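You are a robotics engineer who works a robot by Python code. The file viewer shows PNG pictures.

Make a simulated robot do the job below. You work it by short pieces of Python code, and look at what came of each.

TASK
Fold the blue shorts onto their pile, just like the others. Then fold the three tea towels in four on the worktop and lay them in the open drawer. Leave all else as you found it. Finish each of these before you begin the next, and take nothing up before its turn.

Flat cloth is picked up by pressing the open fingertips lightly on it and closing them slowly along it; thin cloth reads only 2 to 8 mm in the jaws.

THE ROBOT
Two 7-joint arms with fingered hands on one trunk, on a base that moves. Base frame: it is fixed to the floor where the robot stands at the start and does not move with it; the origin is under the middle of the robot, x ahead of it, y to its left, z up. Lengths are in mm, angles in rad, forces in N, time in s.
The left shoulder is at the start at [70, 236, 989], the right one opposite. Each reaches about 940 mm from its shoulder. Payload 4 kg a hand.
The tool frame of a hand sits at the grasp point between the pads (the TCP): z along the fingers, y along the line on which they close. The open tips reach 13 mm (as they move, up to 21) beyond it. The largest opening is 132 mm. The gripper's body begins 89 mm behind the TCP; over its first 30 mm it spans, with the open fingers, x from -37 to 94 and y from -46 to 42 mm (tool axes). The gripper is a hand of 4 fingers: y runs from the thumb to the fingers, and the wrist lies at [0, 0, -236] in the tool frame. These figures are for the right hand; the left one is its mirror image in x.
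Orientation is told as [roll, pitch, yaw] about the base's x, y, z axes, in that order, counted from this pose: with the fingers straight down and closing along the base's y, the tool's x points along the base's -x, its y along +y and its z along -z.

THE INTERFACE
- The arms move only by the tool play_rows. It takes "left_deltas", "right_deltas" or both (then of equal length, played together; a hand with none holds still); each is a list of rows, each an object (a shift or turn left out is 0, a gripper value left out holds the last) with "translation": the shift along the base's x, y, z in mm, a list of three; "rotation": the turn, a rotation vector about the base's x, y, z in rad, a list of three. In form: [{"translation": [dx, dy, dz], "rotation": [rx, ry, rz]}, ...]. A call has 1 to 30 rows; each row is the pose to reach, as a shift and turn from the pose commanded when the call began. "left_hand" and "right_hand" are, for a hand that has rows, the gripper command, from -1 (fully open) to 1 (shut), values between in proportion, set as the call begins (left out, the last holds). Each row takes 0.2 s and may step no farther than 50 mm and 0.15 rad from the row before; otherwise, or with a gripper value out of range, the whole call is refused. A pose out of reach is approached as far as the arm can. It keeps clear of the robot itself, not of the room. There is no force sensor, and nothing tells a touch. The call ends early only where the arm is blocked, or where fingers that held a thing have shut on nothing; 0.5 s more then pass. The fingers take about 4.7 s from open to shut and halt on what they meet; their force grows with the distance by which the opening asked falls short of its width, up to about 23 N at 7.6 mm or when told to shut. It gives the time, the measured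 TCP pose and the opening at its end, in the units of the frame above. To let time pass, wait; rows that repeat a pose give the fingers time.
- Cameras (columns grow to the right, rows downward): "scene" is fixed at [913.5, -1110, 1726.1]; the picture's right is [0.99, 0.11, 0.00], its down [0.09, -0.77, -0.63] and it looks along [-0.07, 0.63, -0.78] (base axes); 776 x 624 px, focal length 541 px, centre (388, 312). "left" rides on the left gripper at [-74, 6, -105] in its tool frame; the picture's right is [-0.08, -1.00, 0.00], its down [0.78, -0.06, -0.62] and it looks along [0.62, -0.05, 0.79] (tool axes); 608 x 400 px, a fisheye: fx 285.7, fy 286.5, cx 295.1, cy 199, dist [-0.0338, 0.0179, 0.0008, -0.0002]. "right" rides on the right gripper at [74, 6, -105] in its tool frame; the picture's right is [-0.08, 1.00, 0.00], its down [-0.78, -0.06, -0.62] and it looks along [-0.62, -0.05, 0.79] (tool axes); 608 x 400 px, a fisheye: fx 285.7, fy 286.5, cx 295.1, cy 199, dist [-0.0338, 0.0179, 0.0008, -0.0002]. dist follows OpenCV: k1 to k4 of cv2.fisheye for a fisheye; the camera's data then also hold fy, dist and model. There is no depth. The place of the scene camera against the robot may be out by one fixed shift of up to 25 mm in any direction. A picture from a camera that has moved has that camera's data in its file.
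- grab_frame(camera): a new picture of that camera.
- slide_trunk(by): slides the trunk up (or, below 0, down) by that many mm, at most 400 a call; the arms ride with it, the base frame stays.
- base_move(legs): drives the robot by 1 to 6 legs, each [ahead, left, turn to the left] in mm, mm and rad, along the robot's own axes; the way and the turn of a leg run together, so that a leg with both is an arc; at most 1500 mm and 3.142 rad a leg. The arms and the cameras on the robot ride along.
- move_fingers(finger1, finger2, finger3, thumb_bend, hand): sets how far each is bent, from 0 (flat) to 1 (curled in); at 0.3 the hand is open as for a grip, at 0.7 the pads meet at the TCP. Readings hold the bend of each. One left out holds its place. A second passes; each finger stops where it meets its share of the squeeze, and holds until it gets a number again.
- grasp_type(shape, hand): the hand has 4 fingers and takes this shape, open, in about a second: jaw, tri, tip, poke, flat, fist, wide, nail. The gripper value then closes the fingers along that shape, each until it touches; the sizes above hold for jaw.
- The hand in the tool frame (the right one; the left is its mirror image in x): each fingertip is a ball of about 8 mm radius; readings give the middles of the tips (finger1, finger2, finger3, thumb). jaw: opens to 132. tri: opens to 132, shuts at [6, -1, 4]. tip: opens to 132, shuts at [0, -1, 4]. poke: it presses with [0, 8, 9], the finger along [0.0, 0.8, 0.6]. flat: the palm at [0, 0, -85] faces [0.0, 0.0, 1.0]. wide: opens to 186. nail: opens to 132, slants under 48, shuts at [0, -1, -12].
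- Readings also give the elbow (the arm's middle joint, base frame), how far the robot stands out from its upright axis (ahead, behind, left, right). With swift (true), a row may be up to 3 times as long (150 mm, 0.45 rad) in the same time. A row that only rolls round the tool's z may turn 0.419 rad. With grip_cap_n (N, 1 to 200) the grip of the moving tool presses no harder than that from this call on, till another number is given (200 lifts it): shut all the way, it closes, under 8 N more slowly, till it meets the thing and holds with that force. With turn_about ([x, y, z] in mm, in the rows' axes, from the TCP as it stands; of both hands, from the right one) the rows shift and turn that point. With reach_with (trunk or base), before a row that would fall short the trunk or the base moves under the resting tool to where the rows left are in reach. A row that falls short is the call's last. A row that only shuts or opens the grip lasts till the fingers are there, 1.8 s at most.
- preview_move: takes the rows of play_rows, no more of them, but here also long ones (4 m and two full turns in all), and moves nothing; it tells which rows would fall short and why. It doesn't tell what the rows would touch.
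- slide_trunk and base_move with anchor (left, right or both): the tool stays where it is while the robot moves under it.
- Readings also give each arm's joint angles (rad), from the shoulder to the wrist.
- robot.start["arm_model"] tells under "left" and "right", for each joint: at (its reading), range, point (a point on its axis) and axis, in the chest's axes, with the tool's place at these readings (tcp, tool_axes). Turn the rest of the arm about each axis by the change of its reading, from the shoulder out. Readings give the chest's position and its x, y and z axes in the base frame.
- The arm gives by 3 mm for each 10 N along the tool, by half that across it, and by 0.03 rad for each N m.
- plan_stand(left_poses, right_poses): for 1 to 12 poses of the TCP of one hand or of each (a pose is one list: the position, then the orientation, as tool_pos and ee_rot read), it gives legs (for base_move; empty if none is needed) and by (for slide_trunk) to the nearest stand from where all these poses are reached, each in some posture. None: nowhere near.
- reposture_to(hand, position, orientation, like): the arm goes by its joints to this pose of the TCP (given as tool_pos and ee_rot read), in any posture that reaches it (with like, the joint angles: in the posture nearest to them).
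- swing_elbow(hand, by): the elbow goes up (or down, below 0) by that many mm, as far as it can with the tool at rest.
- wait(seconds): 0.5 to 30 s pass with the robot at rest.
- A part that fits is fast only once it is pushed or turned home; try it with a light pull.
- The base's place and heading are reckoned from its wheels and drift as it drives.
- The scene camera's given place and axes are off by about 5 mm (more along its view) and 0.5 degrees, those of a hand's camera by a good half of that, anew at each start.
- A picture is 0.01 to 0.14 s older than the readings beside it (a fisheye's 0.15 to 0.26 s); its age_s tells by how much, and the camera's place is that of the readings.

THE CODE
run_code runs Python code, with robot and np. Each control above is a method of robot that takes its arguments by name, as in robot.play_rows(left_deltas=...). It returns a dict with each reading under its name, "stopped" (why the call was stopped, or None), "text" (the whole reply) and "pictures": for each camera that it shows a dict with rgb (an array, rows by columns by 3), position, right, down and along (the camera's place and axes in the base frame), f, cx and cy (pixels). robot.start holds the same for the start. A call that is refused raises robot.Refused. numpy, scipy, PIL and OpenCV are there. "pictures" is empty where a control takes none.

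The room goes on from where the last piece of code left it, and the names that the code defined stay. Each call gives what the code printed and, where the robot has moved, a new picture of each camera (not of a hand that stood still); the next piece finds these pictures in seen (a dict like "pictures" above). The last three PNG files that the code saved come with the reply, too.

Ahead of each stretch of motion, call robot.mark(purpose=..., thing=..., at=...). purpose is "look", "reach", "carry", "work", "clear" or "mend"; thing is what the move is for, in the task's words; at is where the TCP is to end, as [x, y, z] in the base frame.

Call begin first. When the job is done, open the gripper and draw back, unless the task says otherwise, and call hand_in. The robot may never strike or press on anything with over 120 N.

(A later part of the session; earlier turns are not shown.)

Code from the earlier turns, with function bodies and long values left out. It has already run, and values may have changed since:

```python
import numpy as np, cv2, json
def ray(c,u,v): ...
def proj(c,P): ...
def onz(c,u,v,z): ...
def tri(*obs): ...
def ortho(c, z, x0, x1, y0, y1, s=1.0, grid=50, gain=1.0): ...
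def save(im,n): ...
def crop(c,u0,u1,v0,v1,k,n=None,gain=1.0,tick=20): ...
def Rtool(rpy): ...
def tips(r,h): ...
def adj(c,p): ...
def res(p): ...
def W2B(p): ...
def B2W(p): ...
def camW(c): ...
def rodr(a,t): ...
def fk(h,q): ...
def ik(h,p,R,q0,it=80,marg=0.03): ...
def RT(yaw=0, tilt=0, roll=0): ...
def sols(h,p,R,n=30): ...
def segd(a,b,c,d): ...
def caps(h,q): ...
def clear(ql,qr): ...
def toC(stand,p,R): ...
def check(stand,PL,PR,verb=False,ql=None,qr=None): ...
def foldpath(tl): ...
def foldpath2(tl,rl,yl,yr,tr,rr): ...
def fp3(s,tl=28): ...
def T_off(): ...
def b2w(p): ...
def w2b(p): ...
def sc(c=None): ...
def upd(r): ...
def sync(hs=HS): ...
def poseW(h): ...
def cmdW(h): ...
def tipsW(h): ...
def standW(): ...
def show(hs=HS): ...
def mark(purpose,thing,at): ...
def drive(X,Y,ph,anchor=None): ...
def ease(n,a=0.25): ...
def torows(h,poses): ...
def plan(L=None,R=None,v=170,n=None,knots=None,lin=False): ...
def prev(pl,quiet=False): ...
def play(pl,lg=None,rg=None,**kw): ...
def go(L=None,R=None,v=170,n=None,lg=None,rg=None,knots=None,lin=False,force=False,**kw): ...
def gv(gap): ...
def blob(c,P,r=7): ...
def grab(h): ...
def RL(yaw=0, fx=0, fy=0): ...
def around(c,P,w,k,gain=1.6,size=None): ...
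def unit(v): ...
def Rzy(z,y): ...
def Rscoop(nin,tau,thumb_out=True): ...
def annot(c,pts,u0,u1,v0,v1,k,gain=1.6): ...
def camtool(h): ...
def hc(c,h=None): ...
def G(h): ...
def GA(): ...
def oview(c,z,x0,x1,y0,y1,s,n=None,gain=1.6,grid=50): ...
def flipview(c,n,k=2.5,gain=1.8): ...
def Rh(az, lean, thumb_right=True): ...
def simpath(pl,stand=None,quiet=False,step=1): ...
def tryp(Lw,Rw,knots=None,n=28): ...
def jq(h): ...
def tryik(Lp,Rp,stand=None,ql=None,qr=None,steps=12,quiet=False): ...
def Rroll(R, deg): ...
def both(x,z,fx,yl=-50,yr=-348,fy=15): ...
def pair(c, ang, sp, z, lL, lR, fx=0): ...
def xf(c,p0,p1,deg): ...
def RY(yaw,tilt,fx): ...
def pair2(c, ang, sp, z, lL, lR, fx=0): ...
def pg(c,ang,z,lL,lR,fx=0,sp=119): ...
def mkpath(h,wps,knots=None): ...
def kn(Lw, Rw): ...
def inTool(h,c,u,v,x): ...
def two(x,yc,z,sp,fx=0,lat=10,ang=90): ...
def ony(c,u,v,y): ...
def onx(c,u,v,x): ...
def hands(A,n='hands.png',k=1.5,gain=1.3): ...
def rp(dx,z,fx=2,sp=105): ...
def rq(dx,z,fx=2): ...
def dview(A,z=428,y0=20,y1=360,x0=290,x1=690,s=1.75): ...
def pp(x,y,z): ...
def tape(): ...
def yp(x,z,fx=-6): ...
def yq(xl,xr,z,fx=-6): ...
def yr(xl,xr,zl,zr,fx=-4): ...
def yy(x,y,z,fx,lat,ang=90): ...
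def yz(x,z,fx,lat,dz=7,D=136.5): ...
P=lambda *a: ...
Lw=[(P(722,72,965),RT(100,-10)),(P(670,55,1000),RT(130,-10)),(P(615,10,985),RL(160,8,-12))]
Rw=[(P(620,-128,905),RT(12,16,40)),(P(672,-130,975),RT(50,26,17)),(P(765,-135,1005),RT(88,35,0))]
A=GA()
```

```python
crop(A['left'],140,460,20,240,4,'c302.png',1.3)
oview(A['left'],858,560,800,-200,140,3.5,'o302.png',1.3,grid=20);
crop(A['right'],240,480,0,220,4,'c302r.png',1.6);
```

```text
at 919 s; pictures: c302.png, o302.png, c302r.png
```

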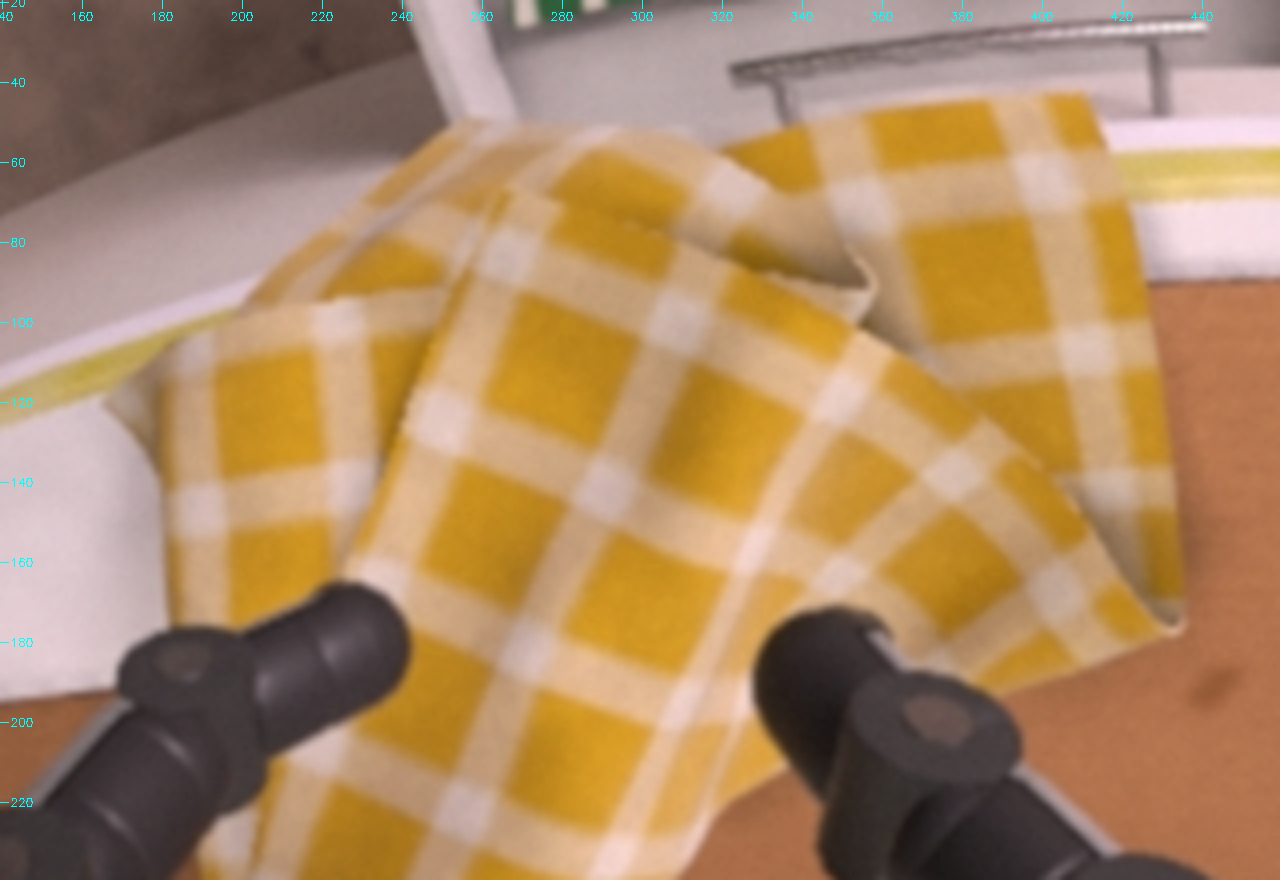

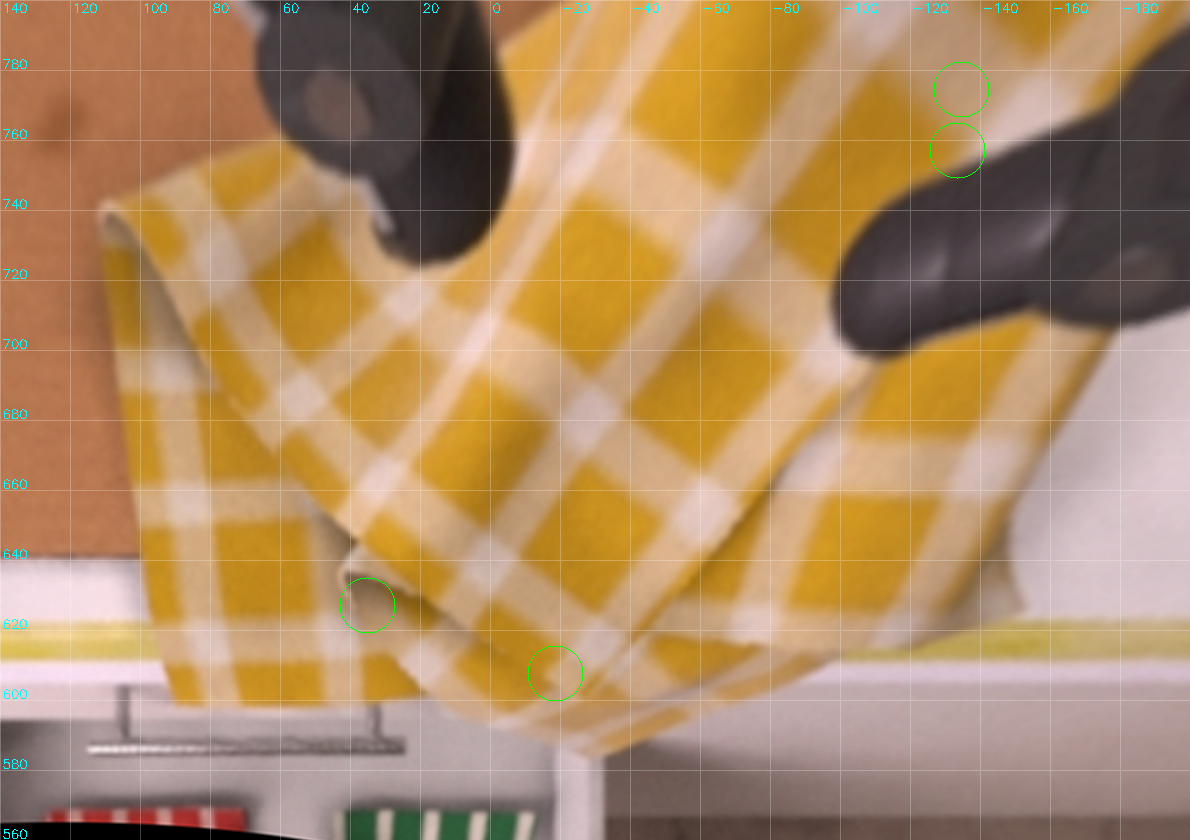

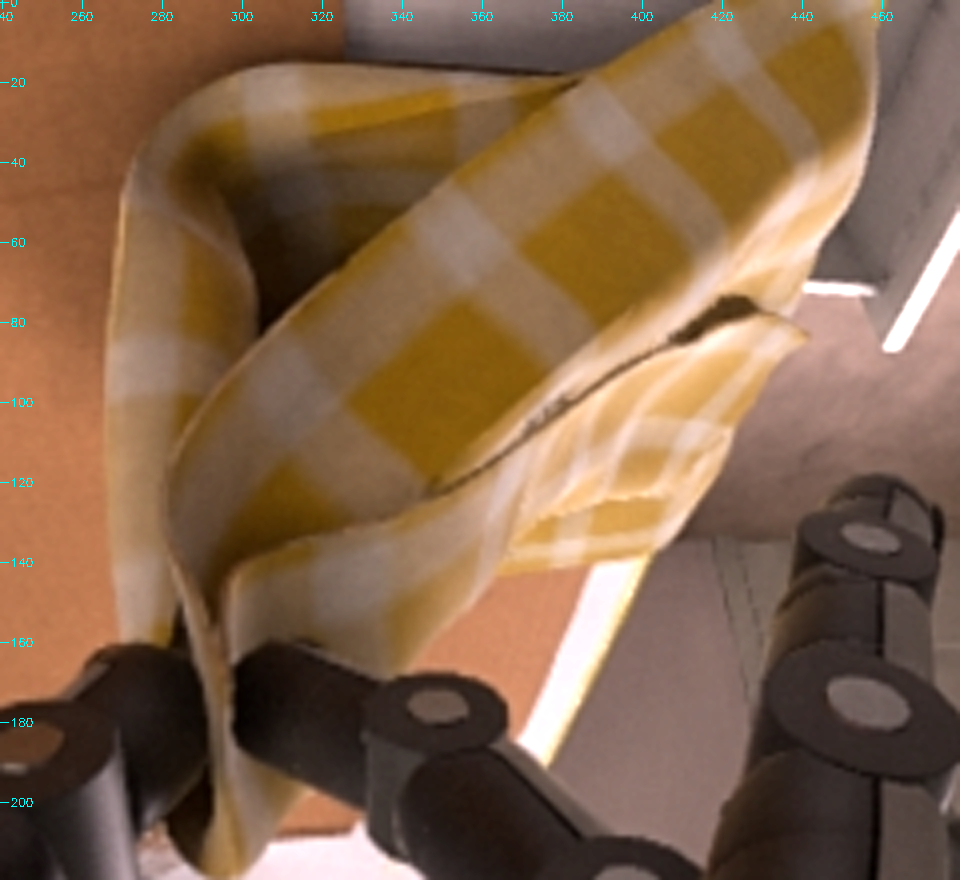

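```python
Lw=[(P(610,-25,975),RL(165,10,-8)),(P(605,-60,960),RL(170,12,-4))]
Rw=[(P(825,-125,1003),RT(105,30)),(P(885,-110,975),RT(125,22))]
mark('mend','yellow tea towel',Rw[-1][0])
r=go(Lw,Rw,v=110,knots=kn(Lw,Rw))
show();A=GA();hands(A,'h303.png');oview(A['scene'],855,520,1000,-350,300,1.8,'o303.png',1.2);
oview(A['left'],858,560,800,-200,140,3.5,'o303l.png',1.3,grid=20);
```

```text
n 12 right hand would fall short: row 8, 9, 10, 11, 12 (row 8: joint 3 at its end (1 is at the shoulder); short by 8.0 mm and 0.035 rad; no clear posture reaches the last pose from here; it does with the base 100.0 mm ahead and 0.0 to the left; it does with the tool turned by [0.349, -0.349, -0.192] rad about the base axes; with reach_with the robot looks for a place from which the rows are in reach)
Traceback (most recent call last):
  File "code316", line 5, in <module>
    r=go(Lw,Rw,v=110,knots=kn(Lw,Rw))
  File "code15", line 53, in go
    if not force and not prev(pl,True): raise RuntimeError('would fall short')
                                        ^^^^^^^^^^^^^^^^^^^^^^^^^^^^^^^^^^^^^^
RuntimeError: would fall short
at 919 s; pictures: scene
```

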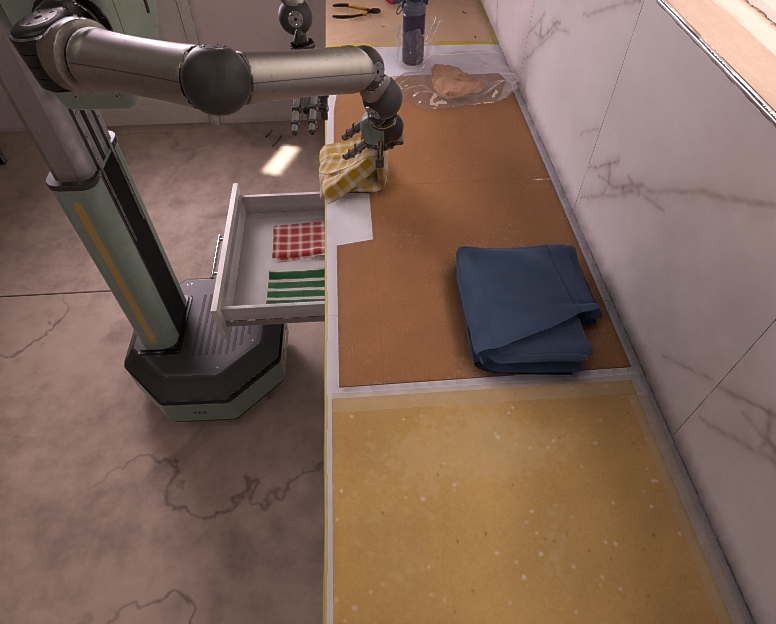

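```python
Lw=[(P(610,-25,975),RL(165,10,-8)),(P(605,-60,960),RL(170,12,-4))]
Rw=[(P(825,-128,1003),RY(92,30,10)),(P(885,-118,975),RY(98,25,22))]
if tryp(Lw,Rw,kn(Lw,Rw),10):
    mark('mend','yellow tea towel',Rw[-1][0])
    r=go(Lw,Rw,v=110,knots=kn(Lw,Rw))
    show();A=GA();hands(A,'h303.png');oview(A['scene'],855,520,1000,-350,300,1.8,'o303.png',1.2);
    oview(A['left'],858,560,800,-200,140,3.5,'o303l.png',1.3,grid=20);
```

```text
n 10 every row is in reach
left W [606.6 -61.8 959.4] cmd [605. -60. 960.] z [ 0.2  -0.07 -0.98] y [-0.17 -0.99  0.04] gap 41.6 q [ 1.74  0.2  -1.86  1.92 -1.24 -0.16  1.55]
right W [ 886.8 -119.3  974.4] cmd [ 885. -118.  975.] z [ 0.28  0.42 -0.86] y [-0.92 -0.14 -0.37] gap 0.0 q [ 1.69  0.33 -2.07  1.07 -0.65  0.38 -0.84]
stand [ 134.5  -38.1   -0.6 1302. ] t 920.7
at 921 s; pictures: scene, right, left, h303.png, o303.png, o303l.png
```

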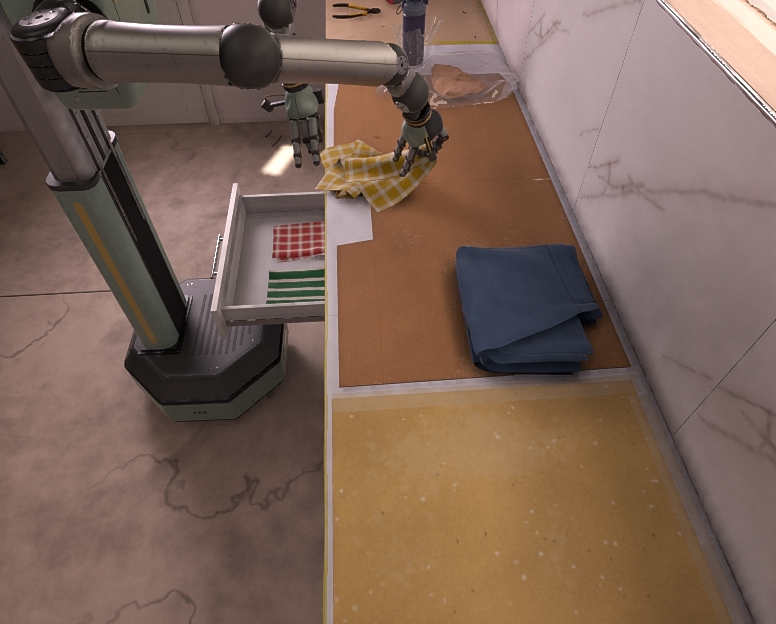

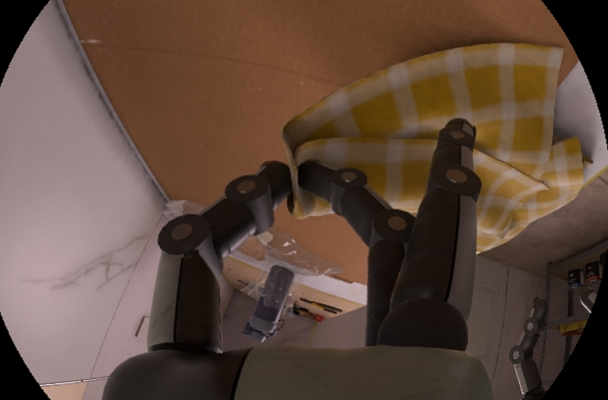

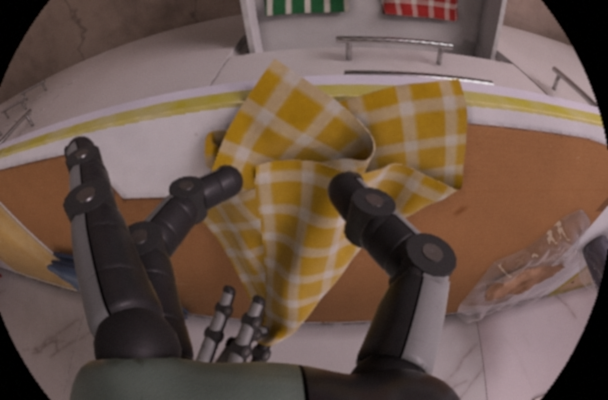

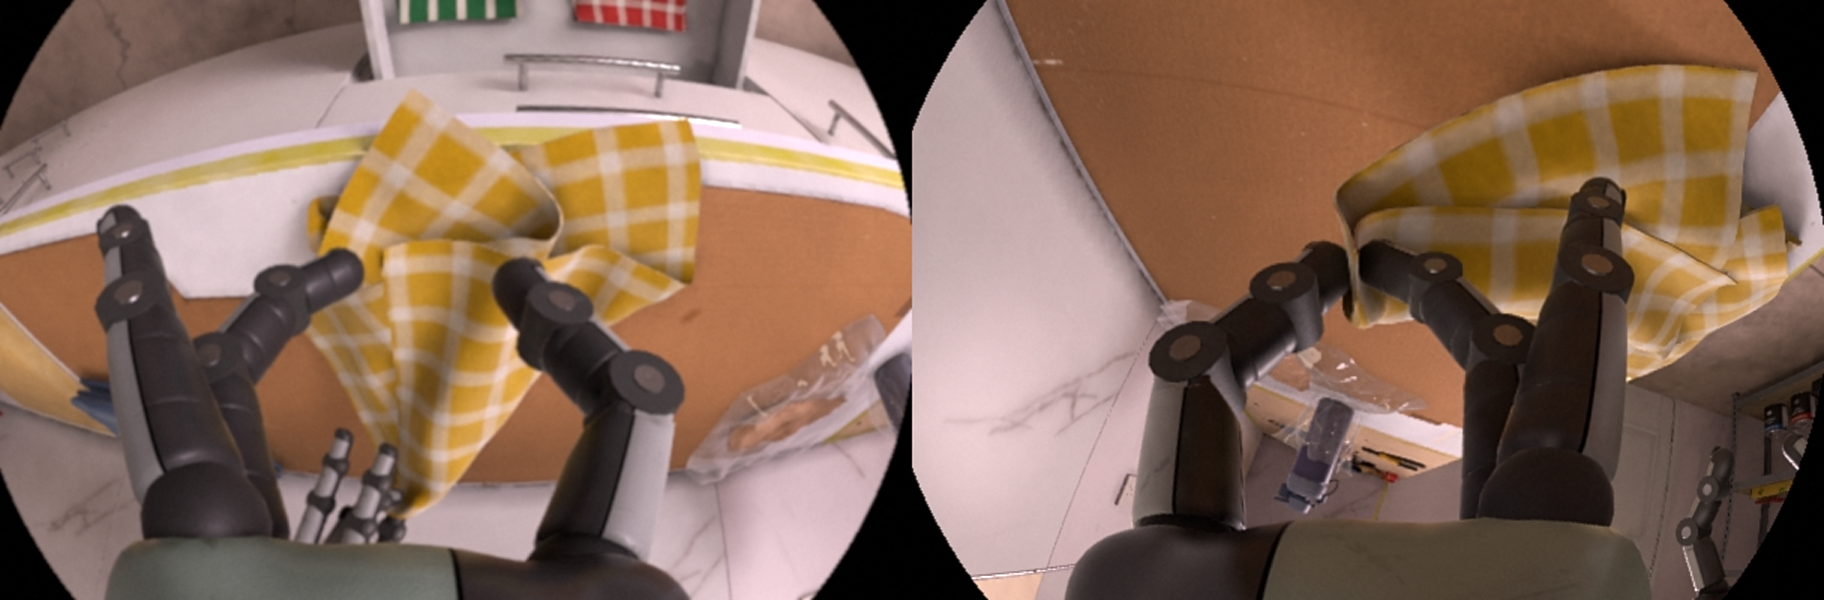

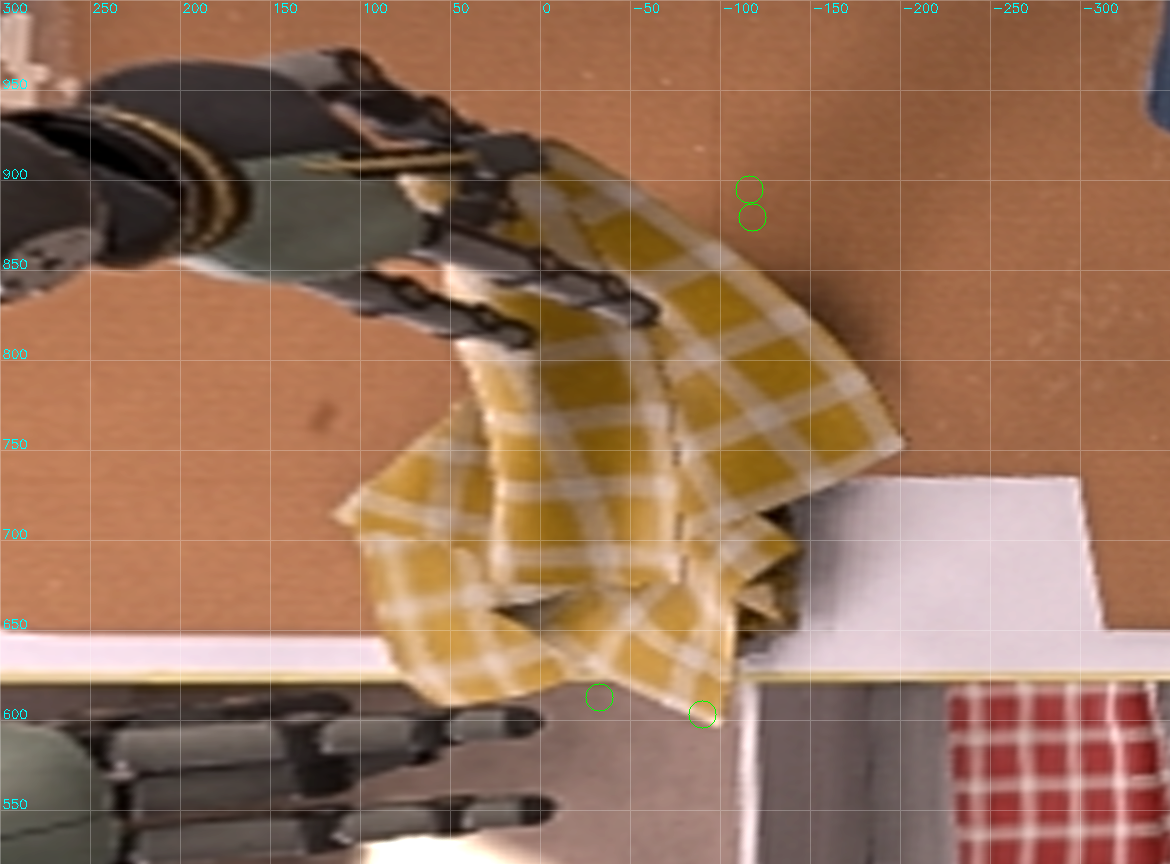

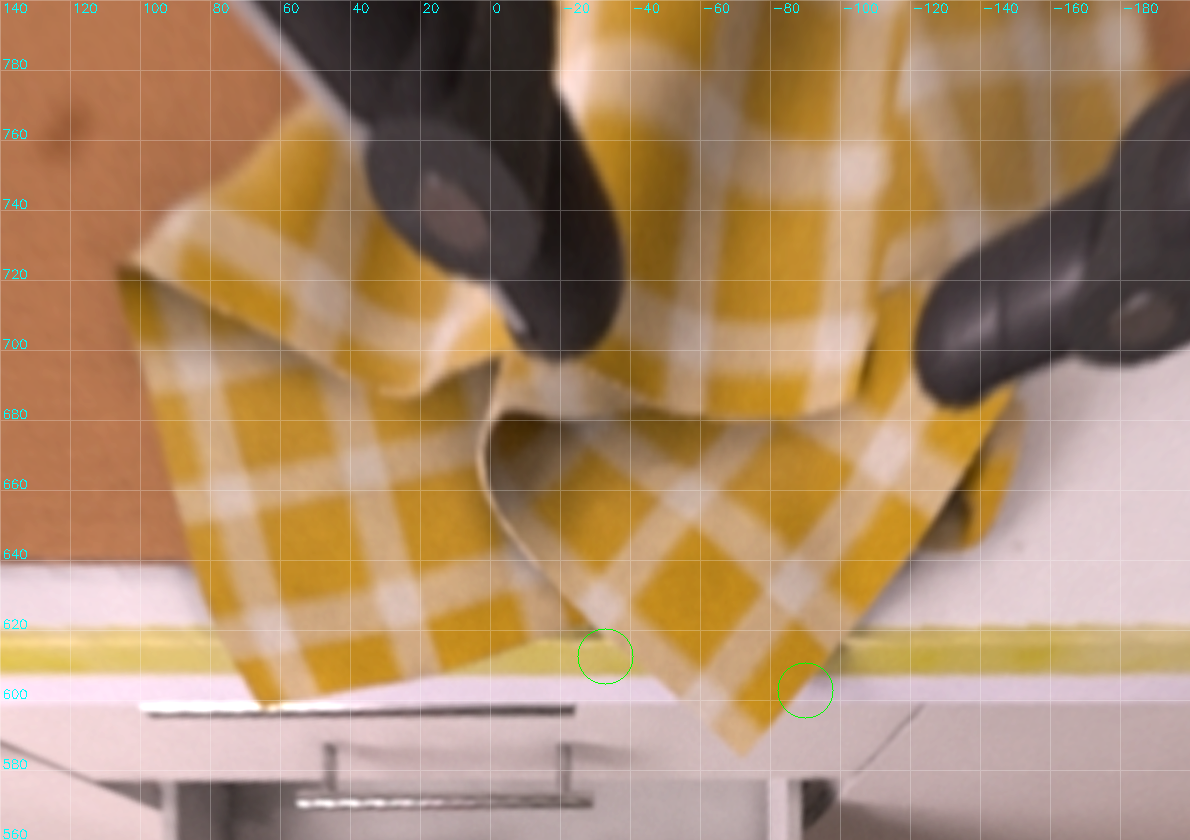

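```python
crop(A['left'],180,340,50,200,7,'c304.png',1.4)
crop(A['right'],480,608,30,220,5,'c304r.png',1.8);
crop(A['scene'],305,405,130,220,10,'c304s.png',1.2,tick=10);
```

```text
at 921 s; pictures: c304.png, c304r.png, c304s.png
```

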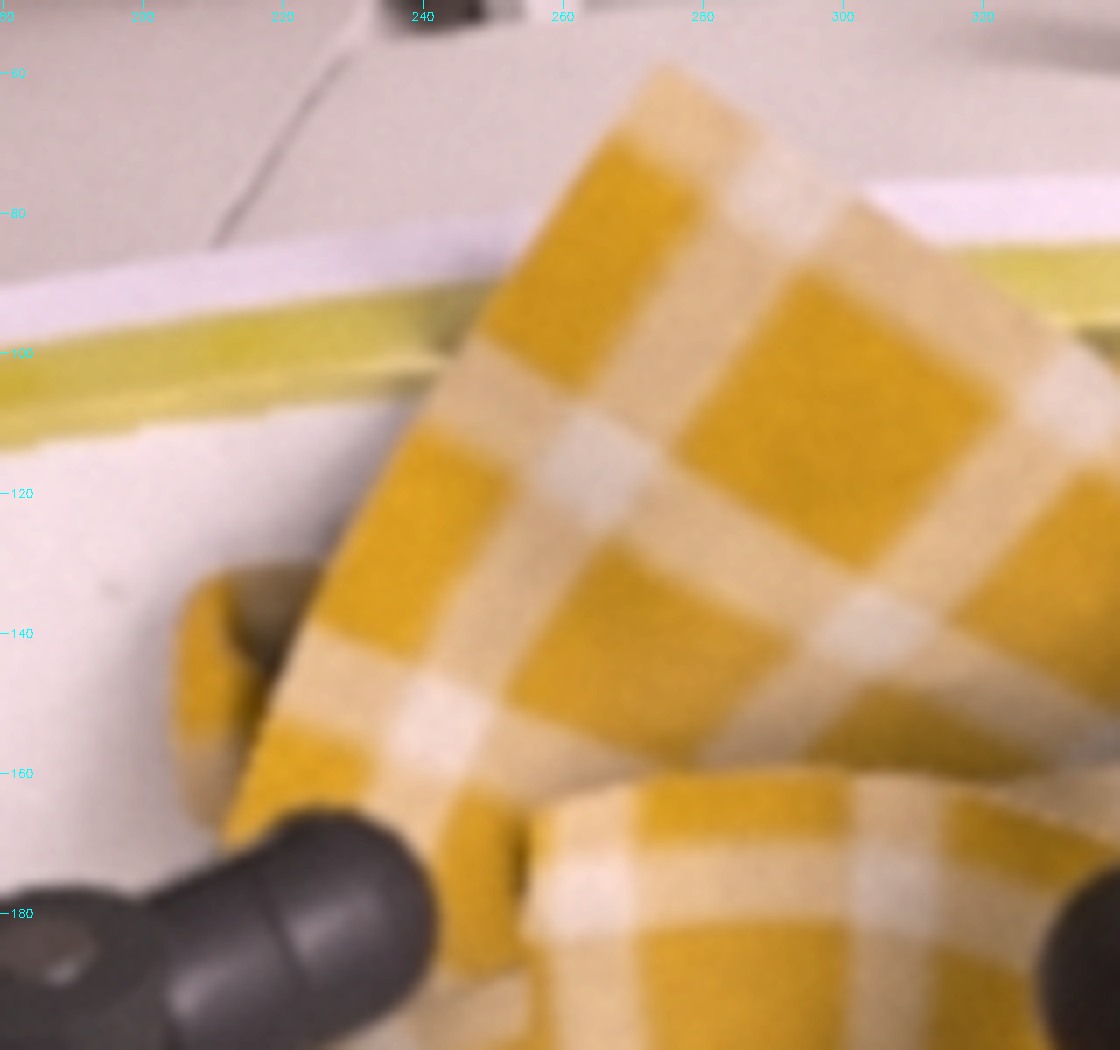

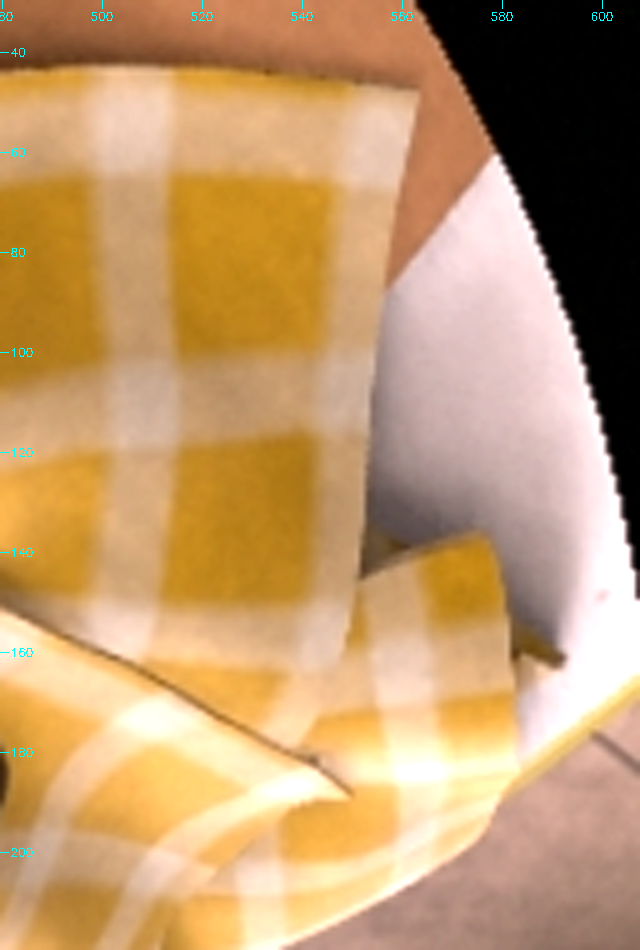

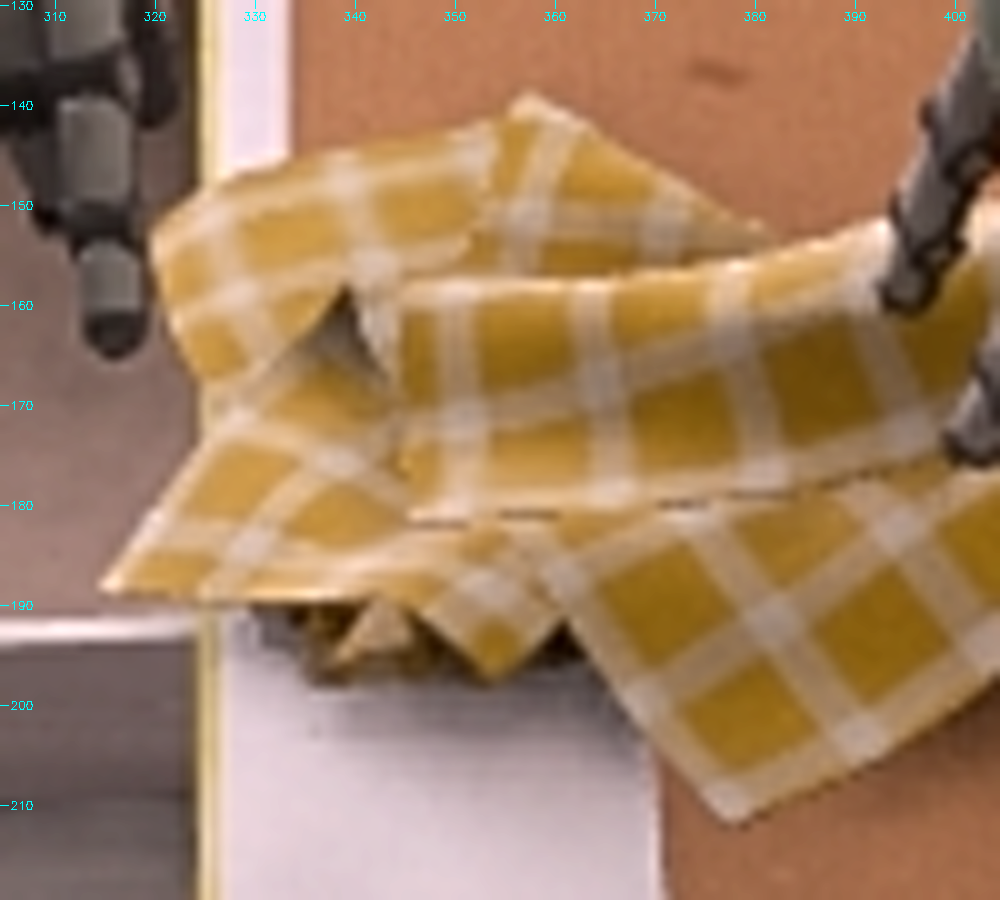

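```python
Lc,Rc,Sc=A['left'],A['right'],A['scene']
print('flap corner',tri((Lc,275,58),(Sc,314.5,188)))
print('S tip',tri((Rc,577,136),(Sc,354,197.5)),tri((Lc,211,169),(Rc,577,136)))
print('tube end',tri((Lc,211,131),(Rc,593,162)),tri((Lc,211,131),(Sc,335,197.5)),tri((Rc,593,162),(Sc,335,197.5)))
print('tube top',tri((Lc,212,138),(Sc,338,195.5)))
print('outer corner',tri((Lc,460,80),(Sc,319.5,153.5)))
print('inner top corner',tri((Rc,563,47),(Sc,378,212)))
print('outer top corner',tri((Rc,550,188),(Sc,345,181.5)),tri((Lc,256,166),(Rc,550,188)))
```

```text
flap corner (array([592.9, -74.7, 836.5]), [1.1, 1.1])
S tip (array([ 696.2, -154.3,  864.7]), [0.8, 0.8]) (array([ 688. , -149.9,  857.4]), [0.2, 0.2])
tube end (array([ 645.2, -137.5,  854.3]), [0.3, 0.3]) (array([ 647.5, -137.9,  852.7]), [1.0, 1.0]) (array([ 648.2, -139.6,  855.9]), [1.0, 1.0])
tube top (array([ 654.2, -137. ,  856.7]), [2.6, 2.6])
outer corner (array([606.6,  77.6, 838.7]), [1.0, 1.0])
inner top corner (array([ 752.9, -202.4,  855.2]), [1.3, 1.3])
outer top corner (array([675.5, -97.4, 871.6]), [0.8, 0.8]) (array([674.5, -97.9, 871.9]), [1.4, 1.4])
at 921 s; pictures: none, as the robot has not moved
```

```python
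RLc=RT(50,0,-50); RRc=RT(-5,12,48)
print(RLc[:,2].round(2),RLc[:,1].round(2),RRc[:,2].round(2),RRc[:,1].round(2))
Lw1=[(P(595,0,965),RL(135,14,-10))]
Rw1=[(P(900,-118,925),RY(98,22,22))]
Lw2=[(P(580,65,950),RT(90,-8,-28)),(P(572,100,915),RT(62,0,-44)),(P(575,102,885),RLc)]
Rw2=[(P(865,-150,985),RY(88,25,18)),(P(720,-185,990),RT(45,22,18)),(P(598,-135,895),RRc)]
q=tryik(Lw1+Lw2+[(P(607,70,856),RLc)],Rw1+Rw2+[(P(606,-78,850),RRc)])
```

```text
[ 0.59 -0.49 -0.64] [-0.49  0.41 -0.77] [ 0.27  0.71 -0.65] [0.06 0.67 0.74]
[np.float64(0.2), np.float64(0.2)] clr 230 [ 1.78  0.45 -1.94  2.13 -1.08 -0.24  0.87] [ 1.59  0.22 -2.12  0.87 -0.62  0.4  -0.87]
[np.float64(0.1), np.float64(0.3)] clr 299 [ 1.82  0.54 -2.15  2.37 -1.03 -0.65  0.1 ] [ 1.69  0.46 -2.    1.19 -0.7   0.32 -0.72]
[np.float64(0.1), np.float64(0.1)] clr 270 [ 1.56  1.03 -2.41  2.41  0.06 -0.89 -1.57] [ 1.63  0.77 -1.77  1.6  -1.    0.31  0.17]
[np.float64(0.1), np.float64(0.1)] clr 178 [ 1.45  1.09 -2.48  2.27  0.34 -0.55 -1.97] [ 1.07  1.09 -1.67  2.04 -0.38 -0.05  0.84]
[np.float64(0.2), np.float64(0.1)] clr 88 [ 1.39  0.91 -2.42  2.13  0.35 -0.58 -1.86] [ 1.01  0.89 -1.69  1.92 -0.31 -0.14  0.82]
at 921 s; pictures: none, as the robot has not moved
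```

```python
mark('mend','yellow tea towel',Rw1[-1][0])
r=go(Lw1,Rw1,v=110)
r=go(R=[(Rw1[0][0]+P(0,0,1),Rw1[0][1])],n=3,rg=gv(44))
mark('reach','yellow tea towel',Rw2[-1][0])
if tryp(Lw2,Rw2,kn(Lw2,Rw2),20):
    r=go(Lw2,Rw2,v=170,knots=kn(Lw2,Rw2),lg=gv(40))
show();A=GA();hands(A,'h305.png');oview(A['scene'],855,520,1000,-350,300,1.8,'o305.png',1.2);
```

```text
n 24 every row is in reach
left W [577.  100.8 884.7] cmd [575. 102. 885.] z [ 0.59 -0.49 -0.64] y [-0.49  0.41 -0.77] gap 41.6 q [ 1.15  1.2  -2.11  2.28  0.22 -0.54 -2.05]
right W [ 599.5 -136.7  894.3] cmd [ 598. -135.  895.] z [ 0.28  0.7  -0.66] y [0.06 0.67 0.74] gap 44.8 q [ 1.11  1.09 -1.72  2.06 -0.35 -0.07  0.84]
stand [ 134.5  -38.1   -0.6 1303.4] t 933.9
at 934 s; pictures: scene, right, left, h305.png, o305.png
```

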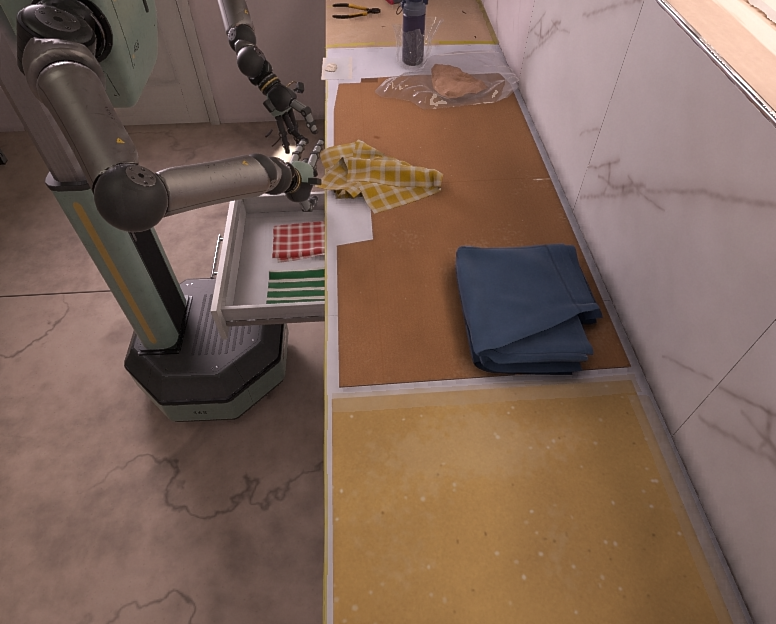

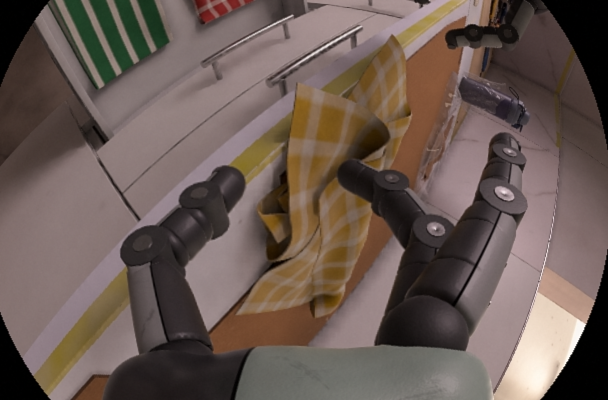

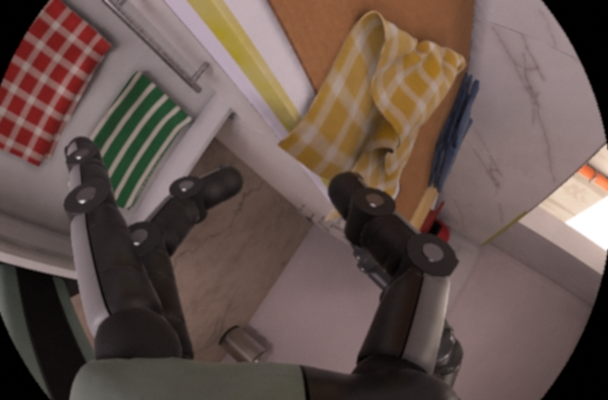

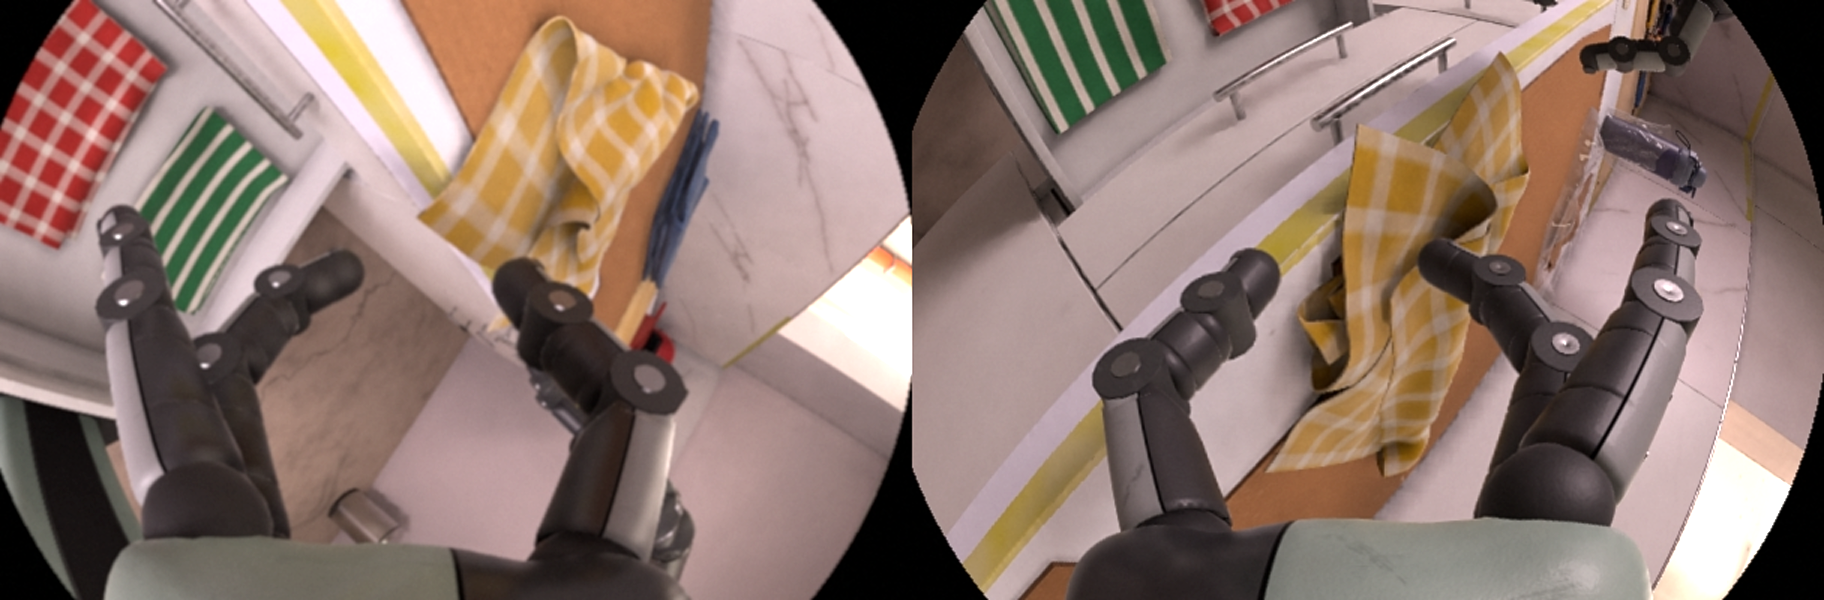

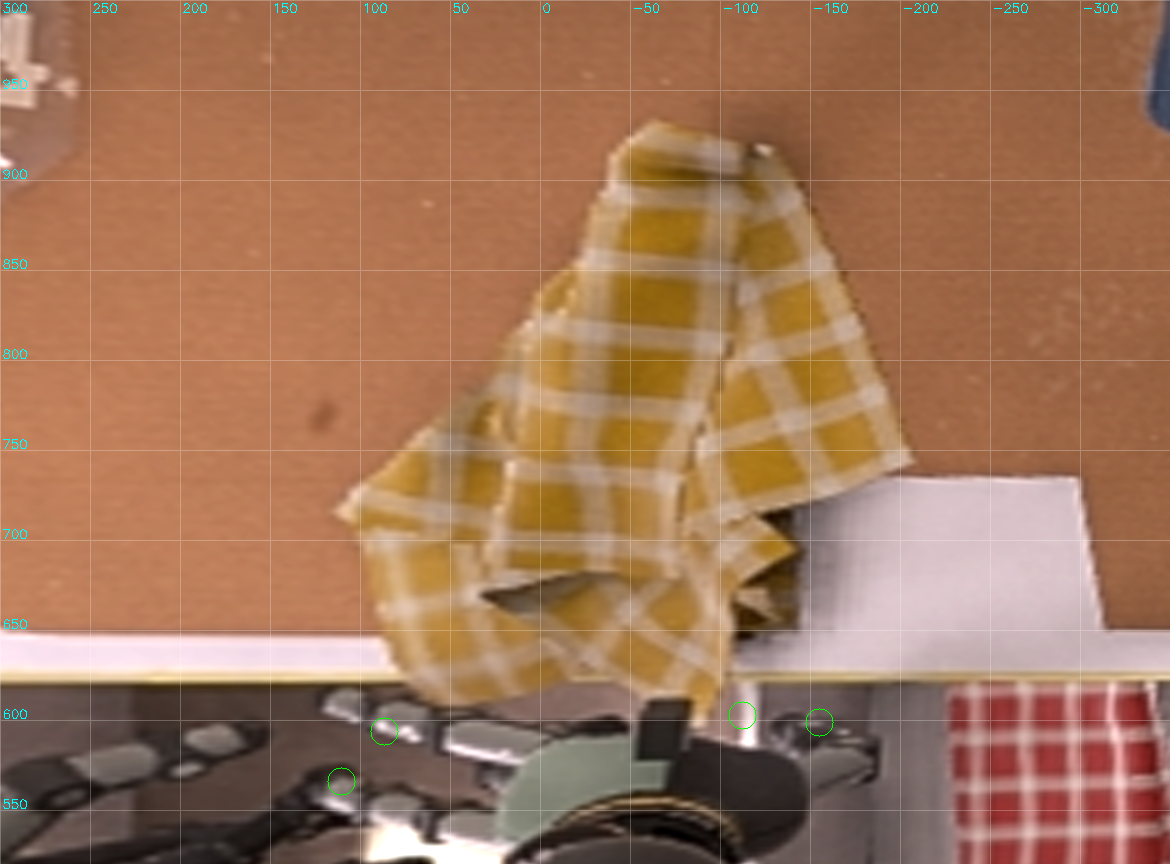

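```python
B=A
print('outer',tri((B['left'],279,144),(Lc,460,80)),tri((B['left'],279,144),(B['right'],393,35)),tri((B['left'],279,144),(B['scene'],319.5,153.5)))
print('flap',tri((B['right'],297,83),(Lc,275,58)),tri((B['right'],297,83),(Sc,314.5,188)))
crop(B['left'],220,380,60,220,6,'c306l.png',1.3);crop(B['right'],220,400,50,210,6,'c306r.png',1.5)
for u,v in((299,121),(292,130)): print(onz(B['left'],u,v,851).round(1))
for u,v in((282,148),(287,138)): print(onz(B['right'],u,v,851).round(1))
print(tipsW('left').round(0),tipsW('right').round(0))
```

```text
outer (array([604.2,  73.3, 847.9]), [0.8, 0.8]) (array([605.6,  71.7, 847.2]), [0.3, 0.3]) (array([606.5,  68.1, 844.3]), [0.1, 0.1])
flap (array([590.3, -74.3, 846.1]), [2.3, 2.3]) (array([594.7, -73.5, 840.6]), [3.5, 3.5])
[624.3  73.4 851. ]
[616.5  74.1 851. ]
[ 627.8 -102.4  851. ]
[623.4 -96.2 851. ]
[[536. 164. 814.]
 [566. 110. 860.]
 [506. 130. 814.]
 [594.  87. 905.]] [[ 580.  -71.  974.]
 [ 603. -112.  913.]
 [ 623.  -82.  982.]
 [ 599. -156.  868.]]
at 934 s; pictures: c306l.png, c306r.png
```

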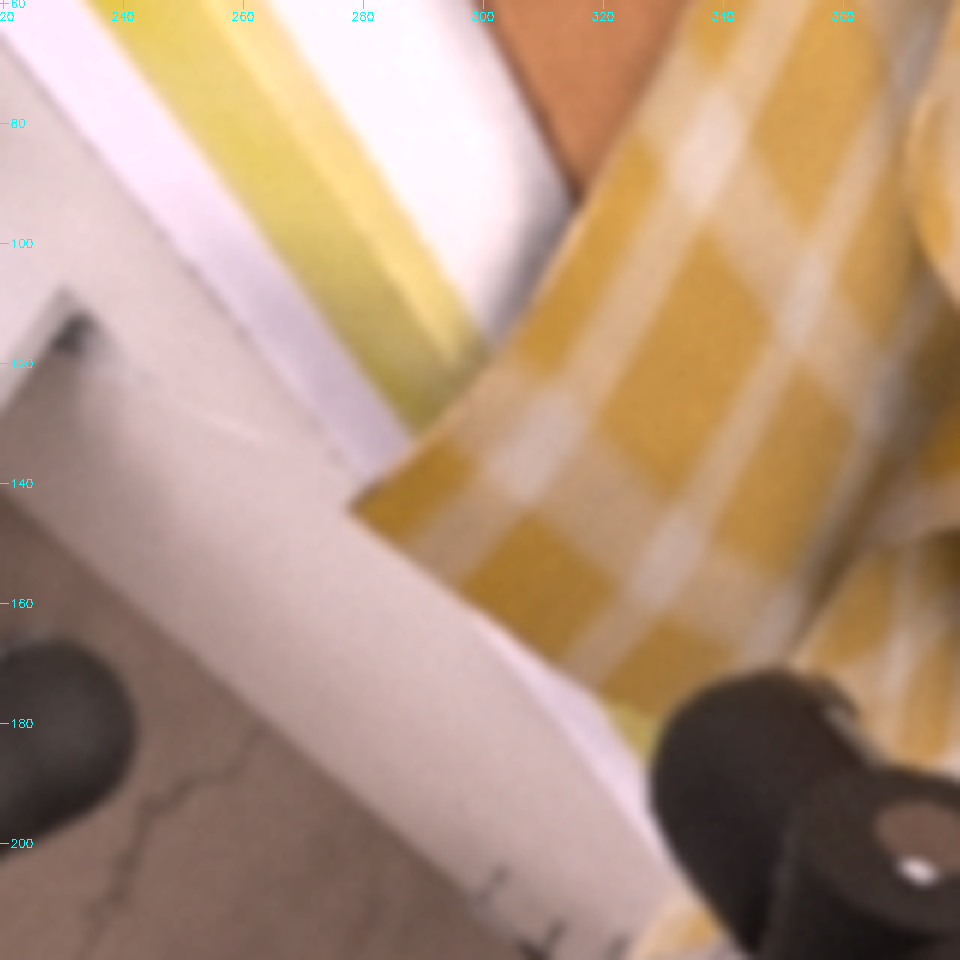

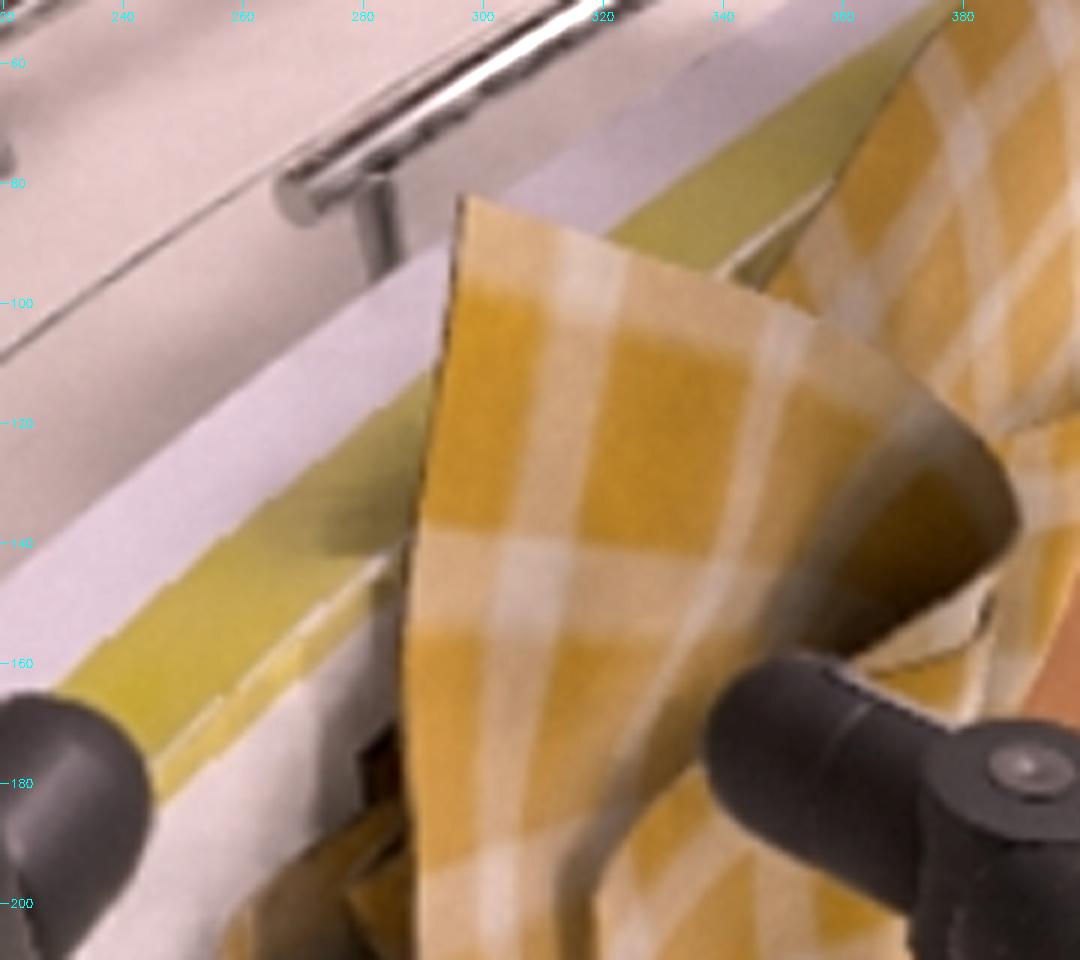

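```python
Lw=[(P(585,94,866),RLc),(P(600,82,853),RLc),(P(617.5,67.5,849),RLc)]
Rw=[(P(602,-115,879),RRc),(P(606,-93,865),RRc),(P(609,-75,857),RRc)]
mark('reach','yellow tea towel',Rw[-1][0])
r=go(Lw,Rw,v=60,knots=kn(Lw,Rw),lg=gv(30))
show();A=GA();hands(A,'h307.png')
```

```text
left W [618.2  66.7 848.6] cmd [617.5  67.5 849. ] z [ 0.59 -0.49 -0.64] y [-0.49  0.41 -0.77] gap 30.2 q [ 1.12  1.01 -2.06  2.11  0.2  -0.56 -1.96]
right W [610.6 -76.5 856.3] cmd [609. -75. 857.] z [ 0.27  0.7  -0.66] y [0.06 0.67 0.74] gap 44.8 q [ 1.06  0.89 -1.74  1.94 -0.29 -0.16  0.85]
stand [ 134.5  -38.1   -0.6 1302.9] t 936.0
at 936 s; pictures: scene, right, left, h307.png
```

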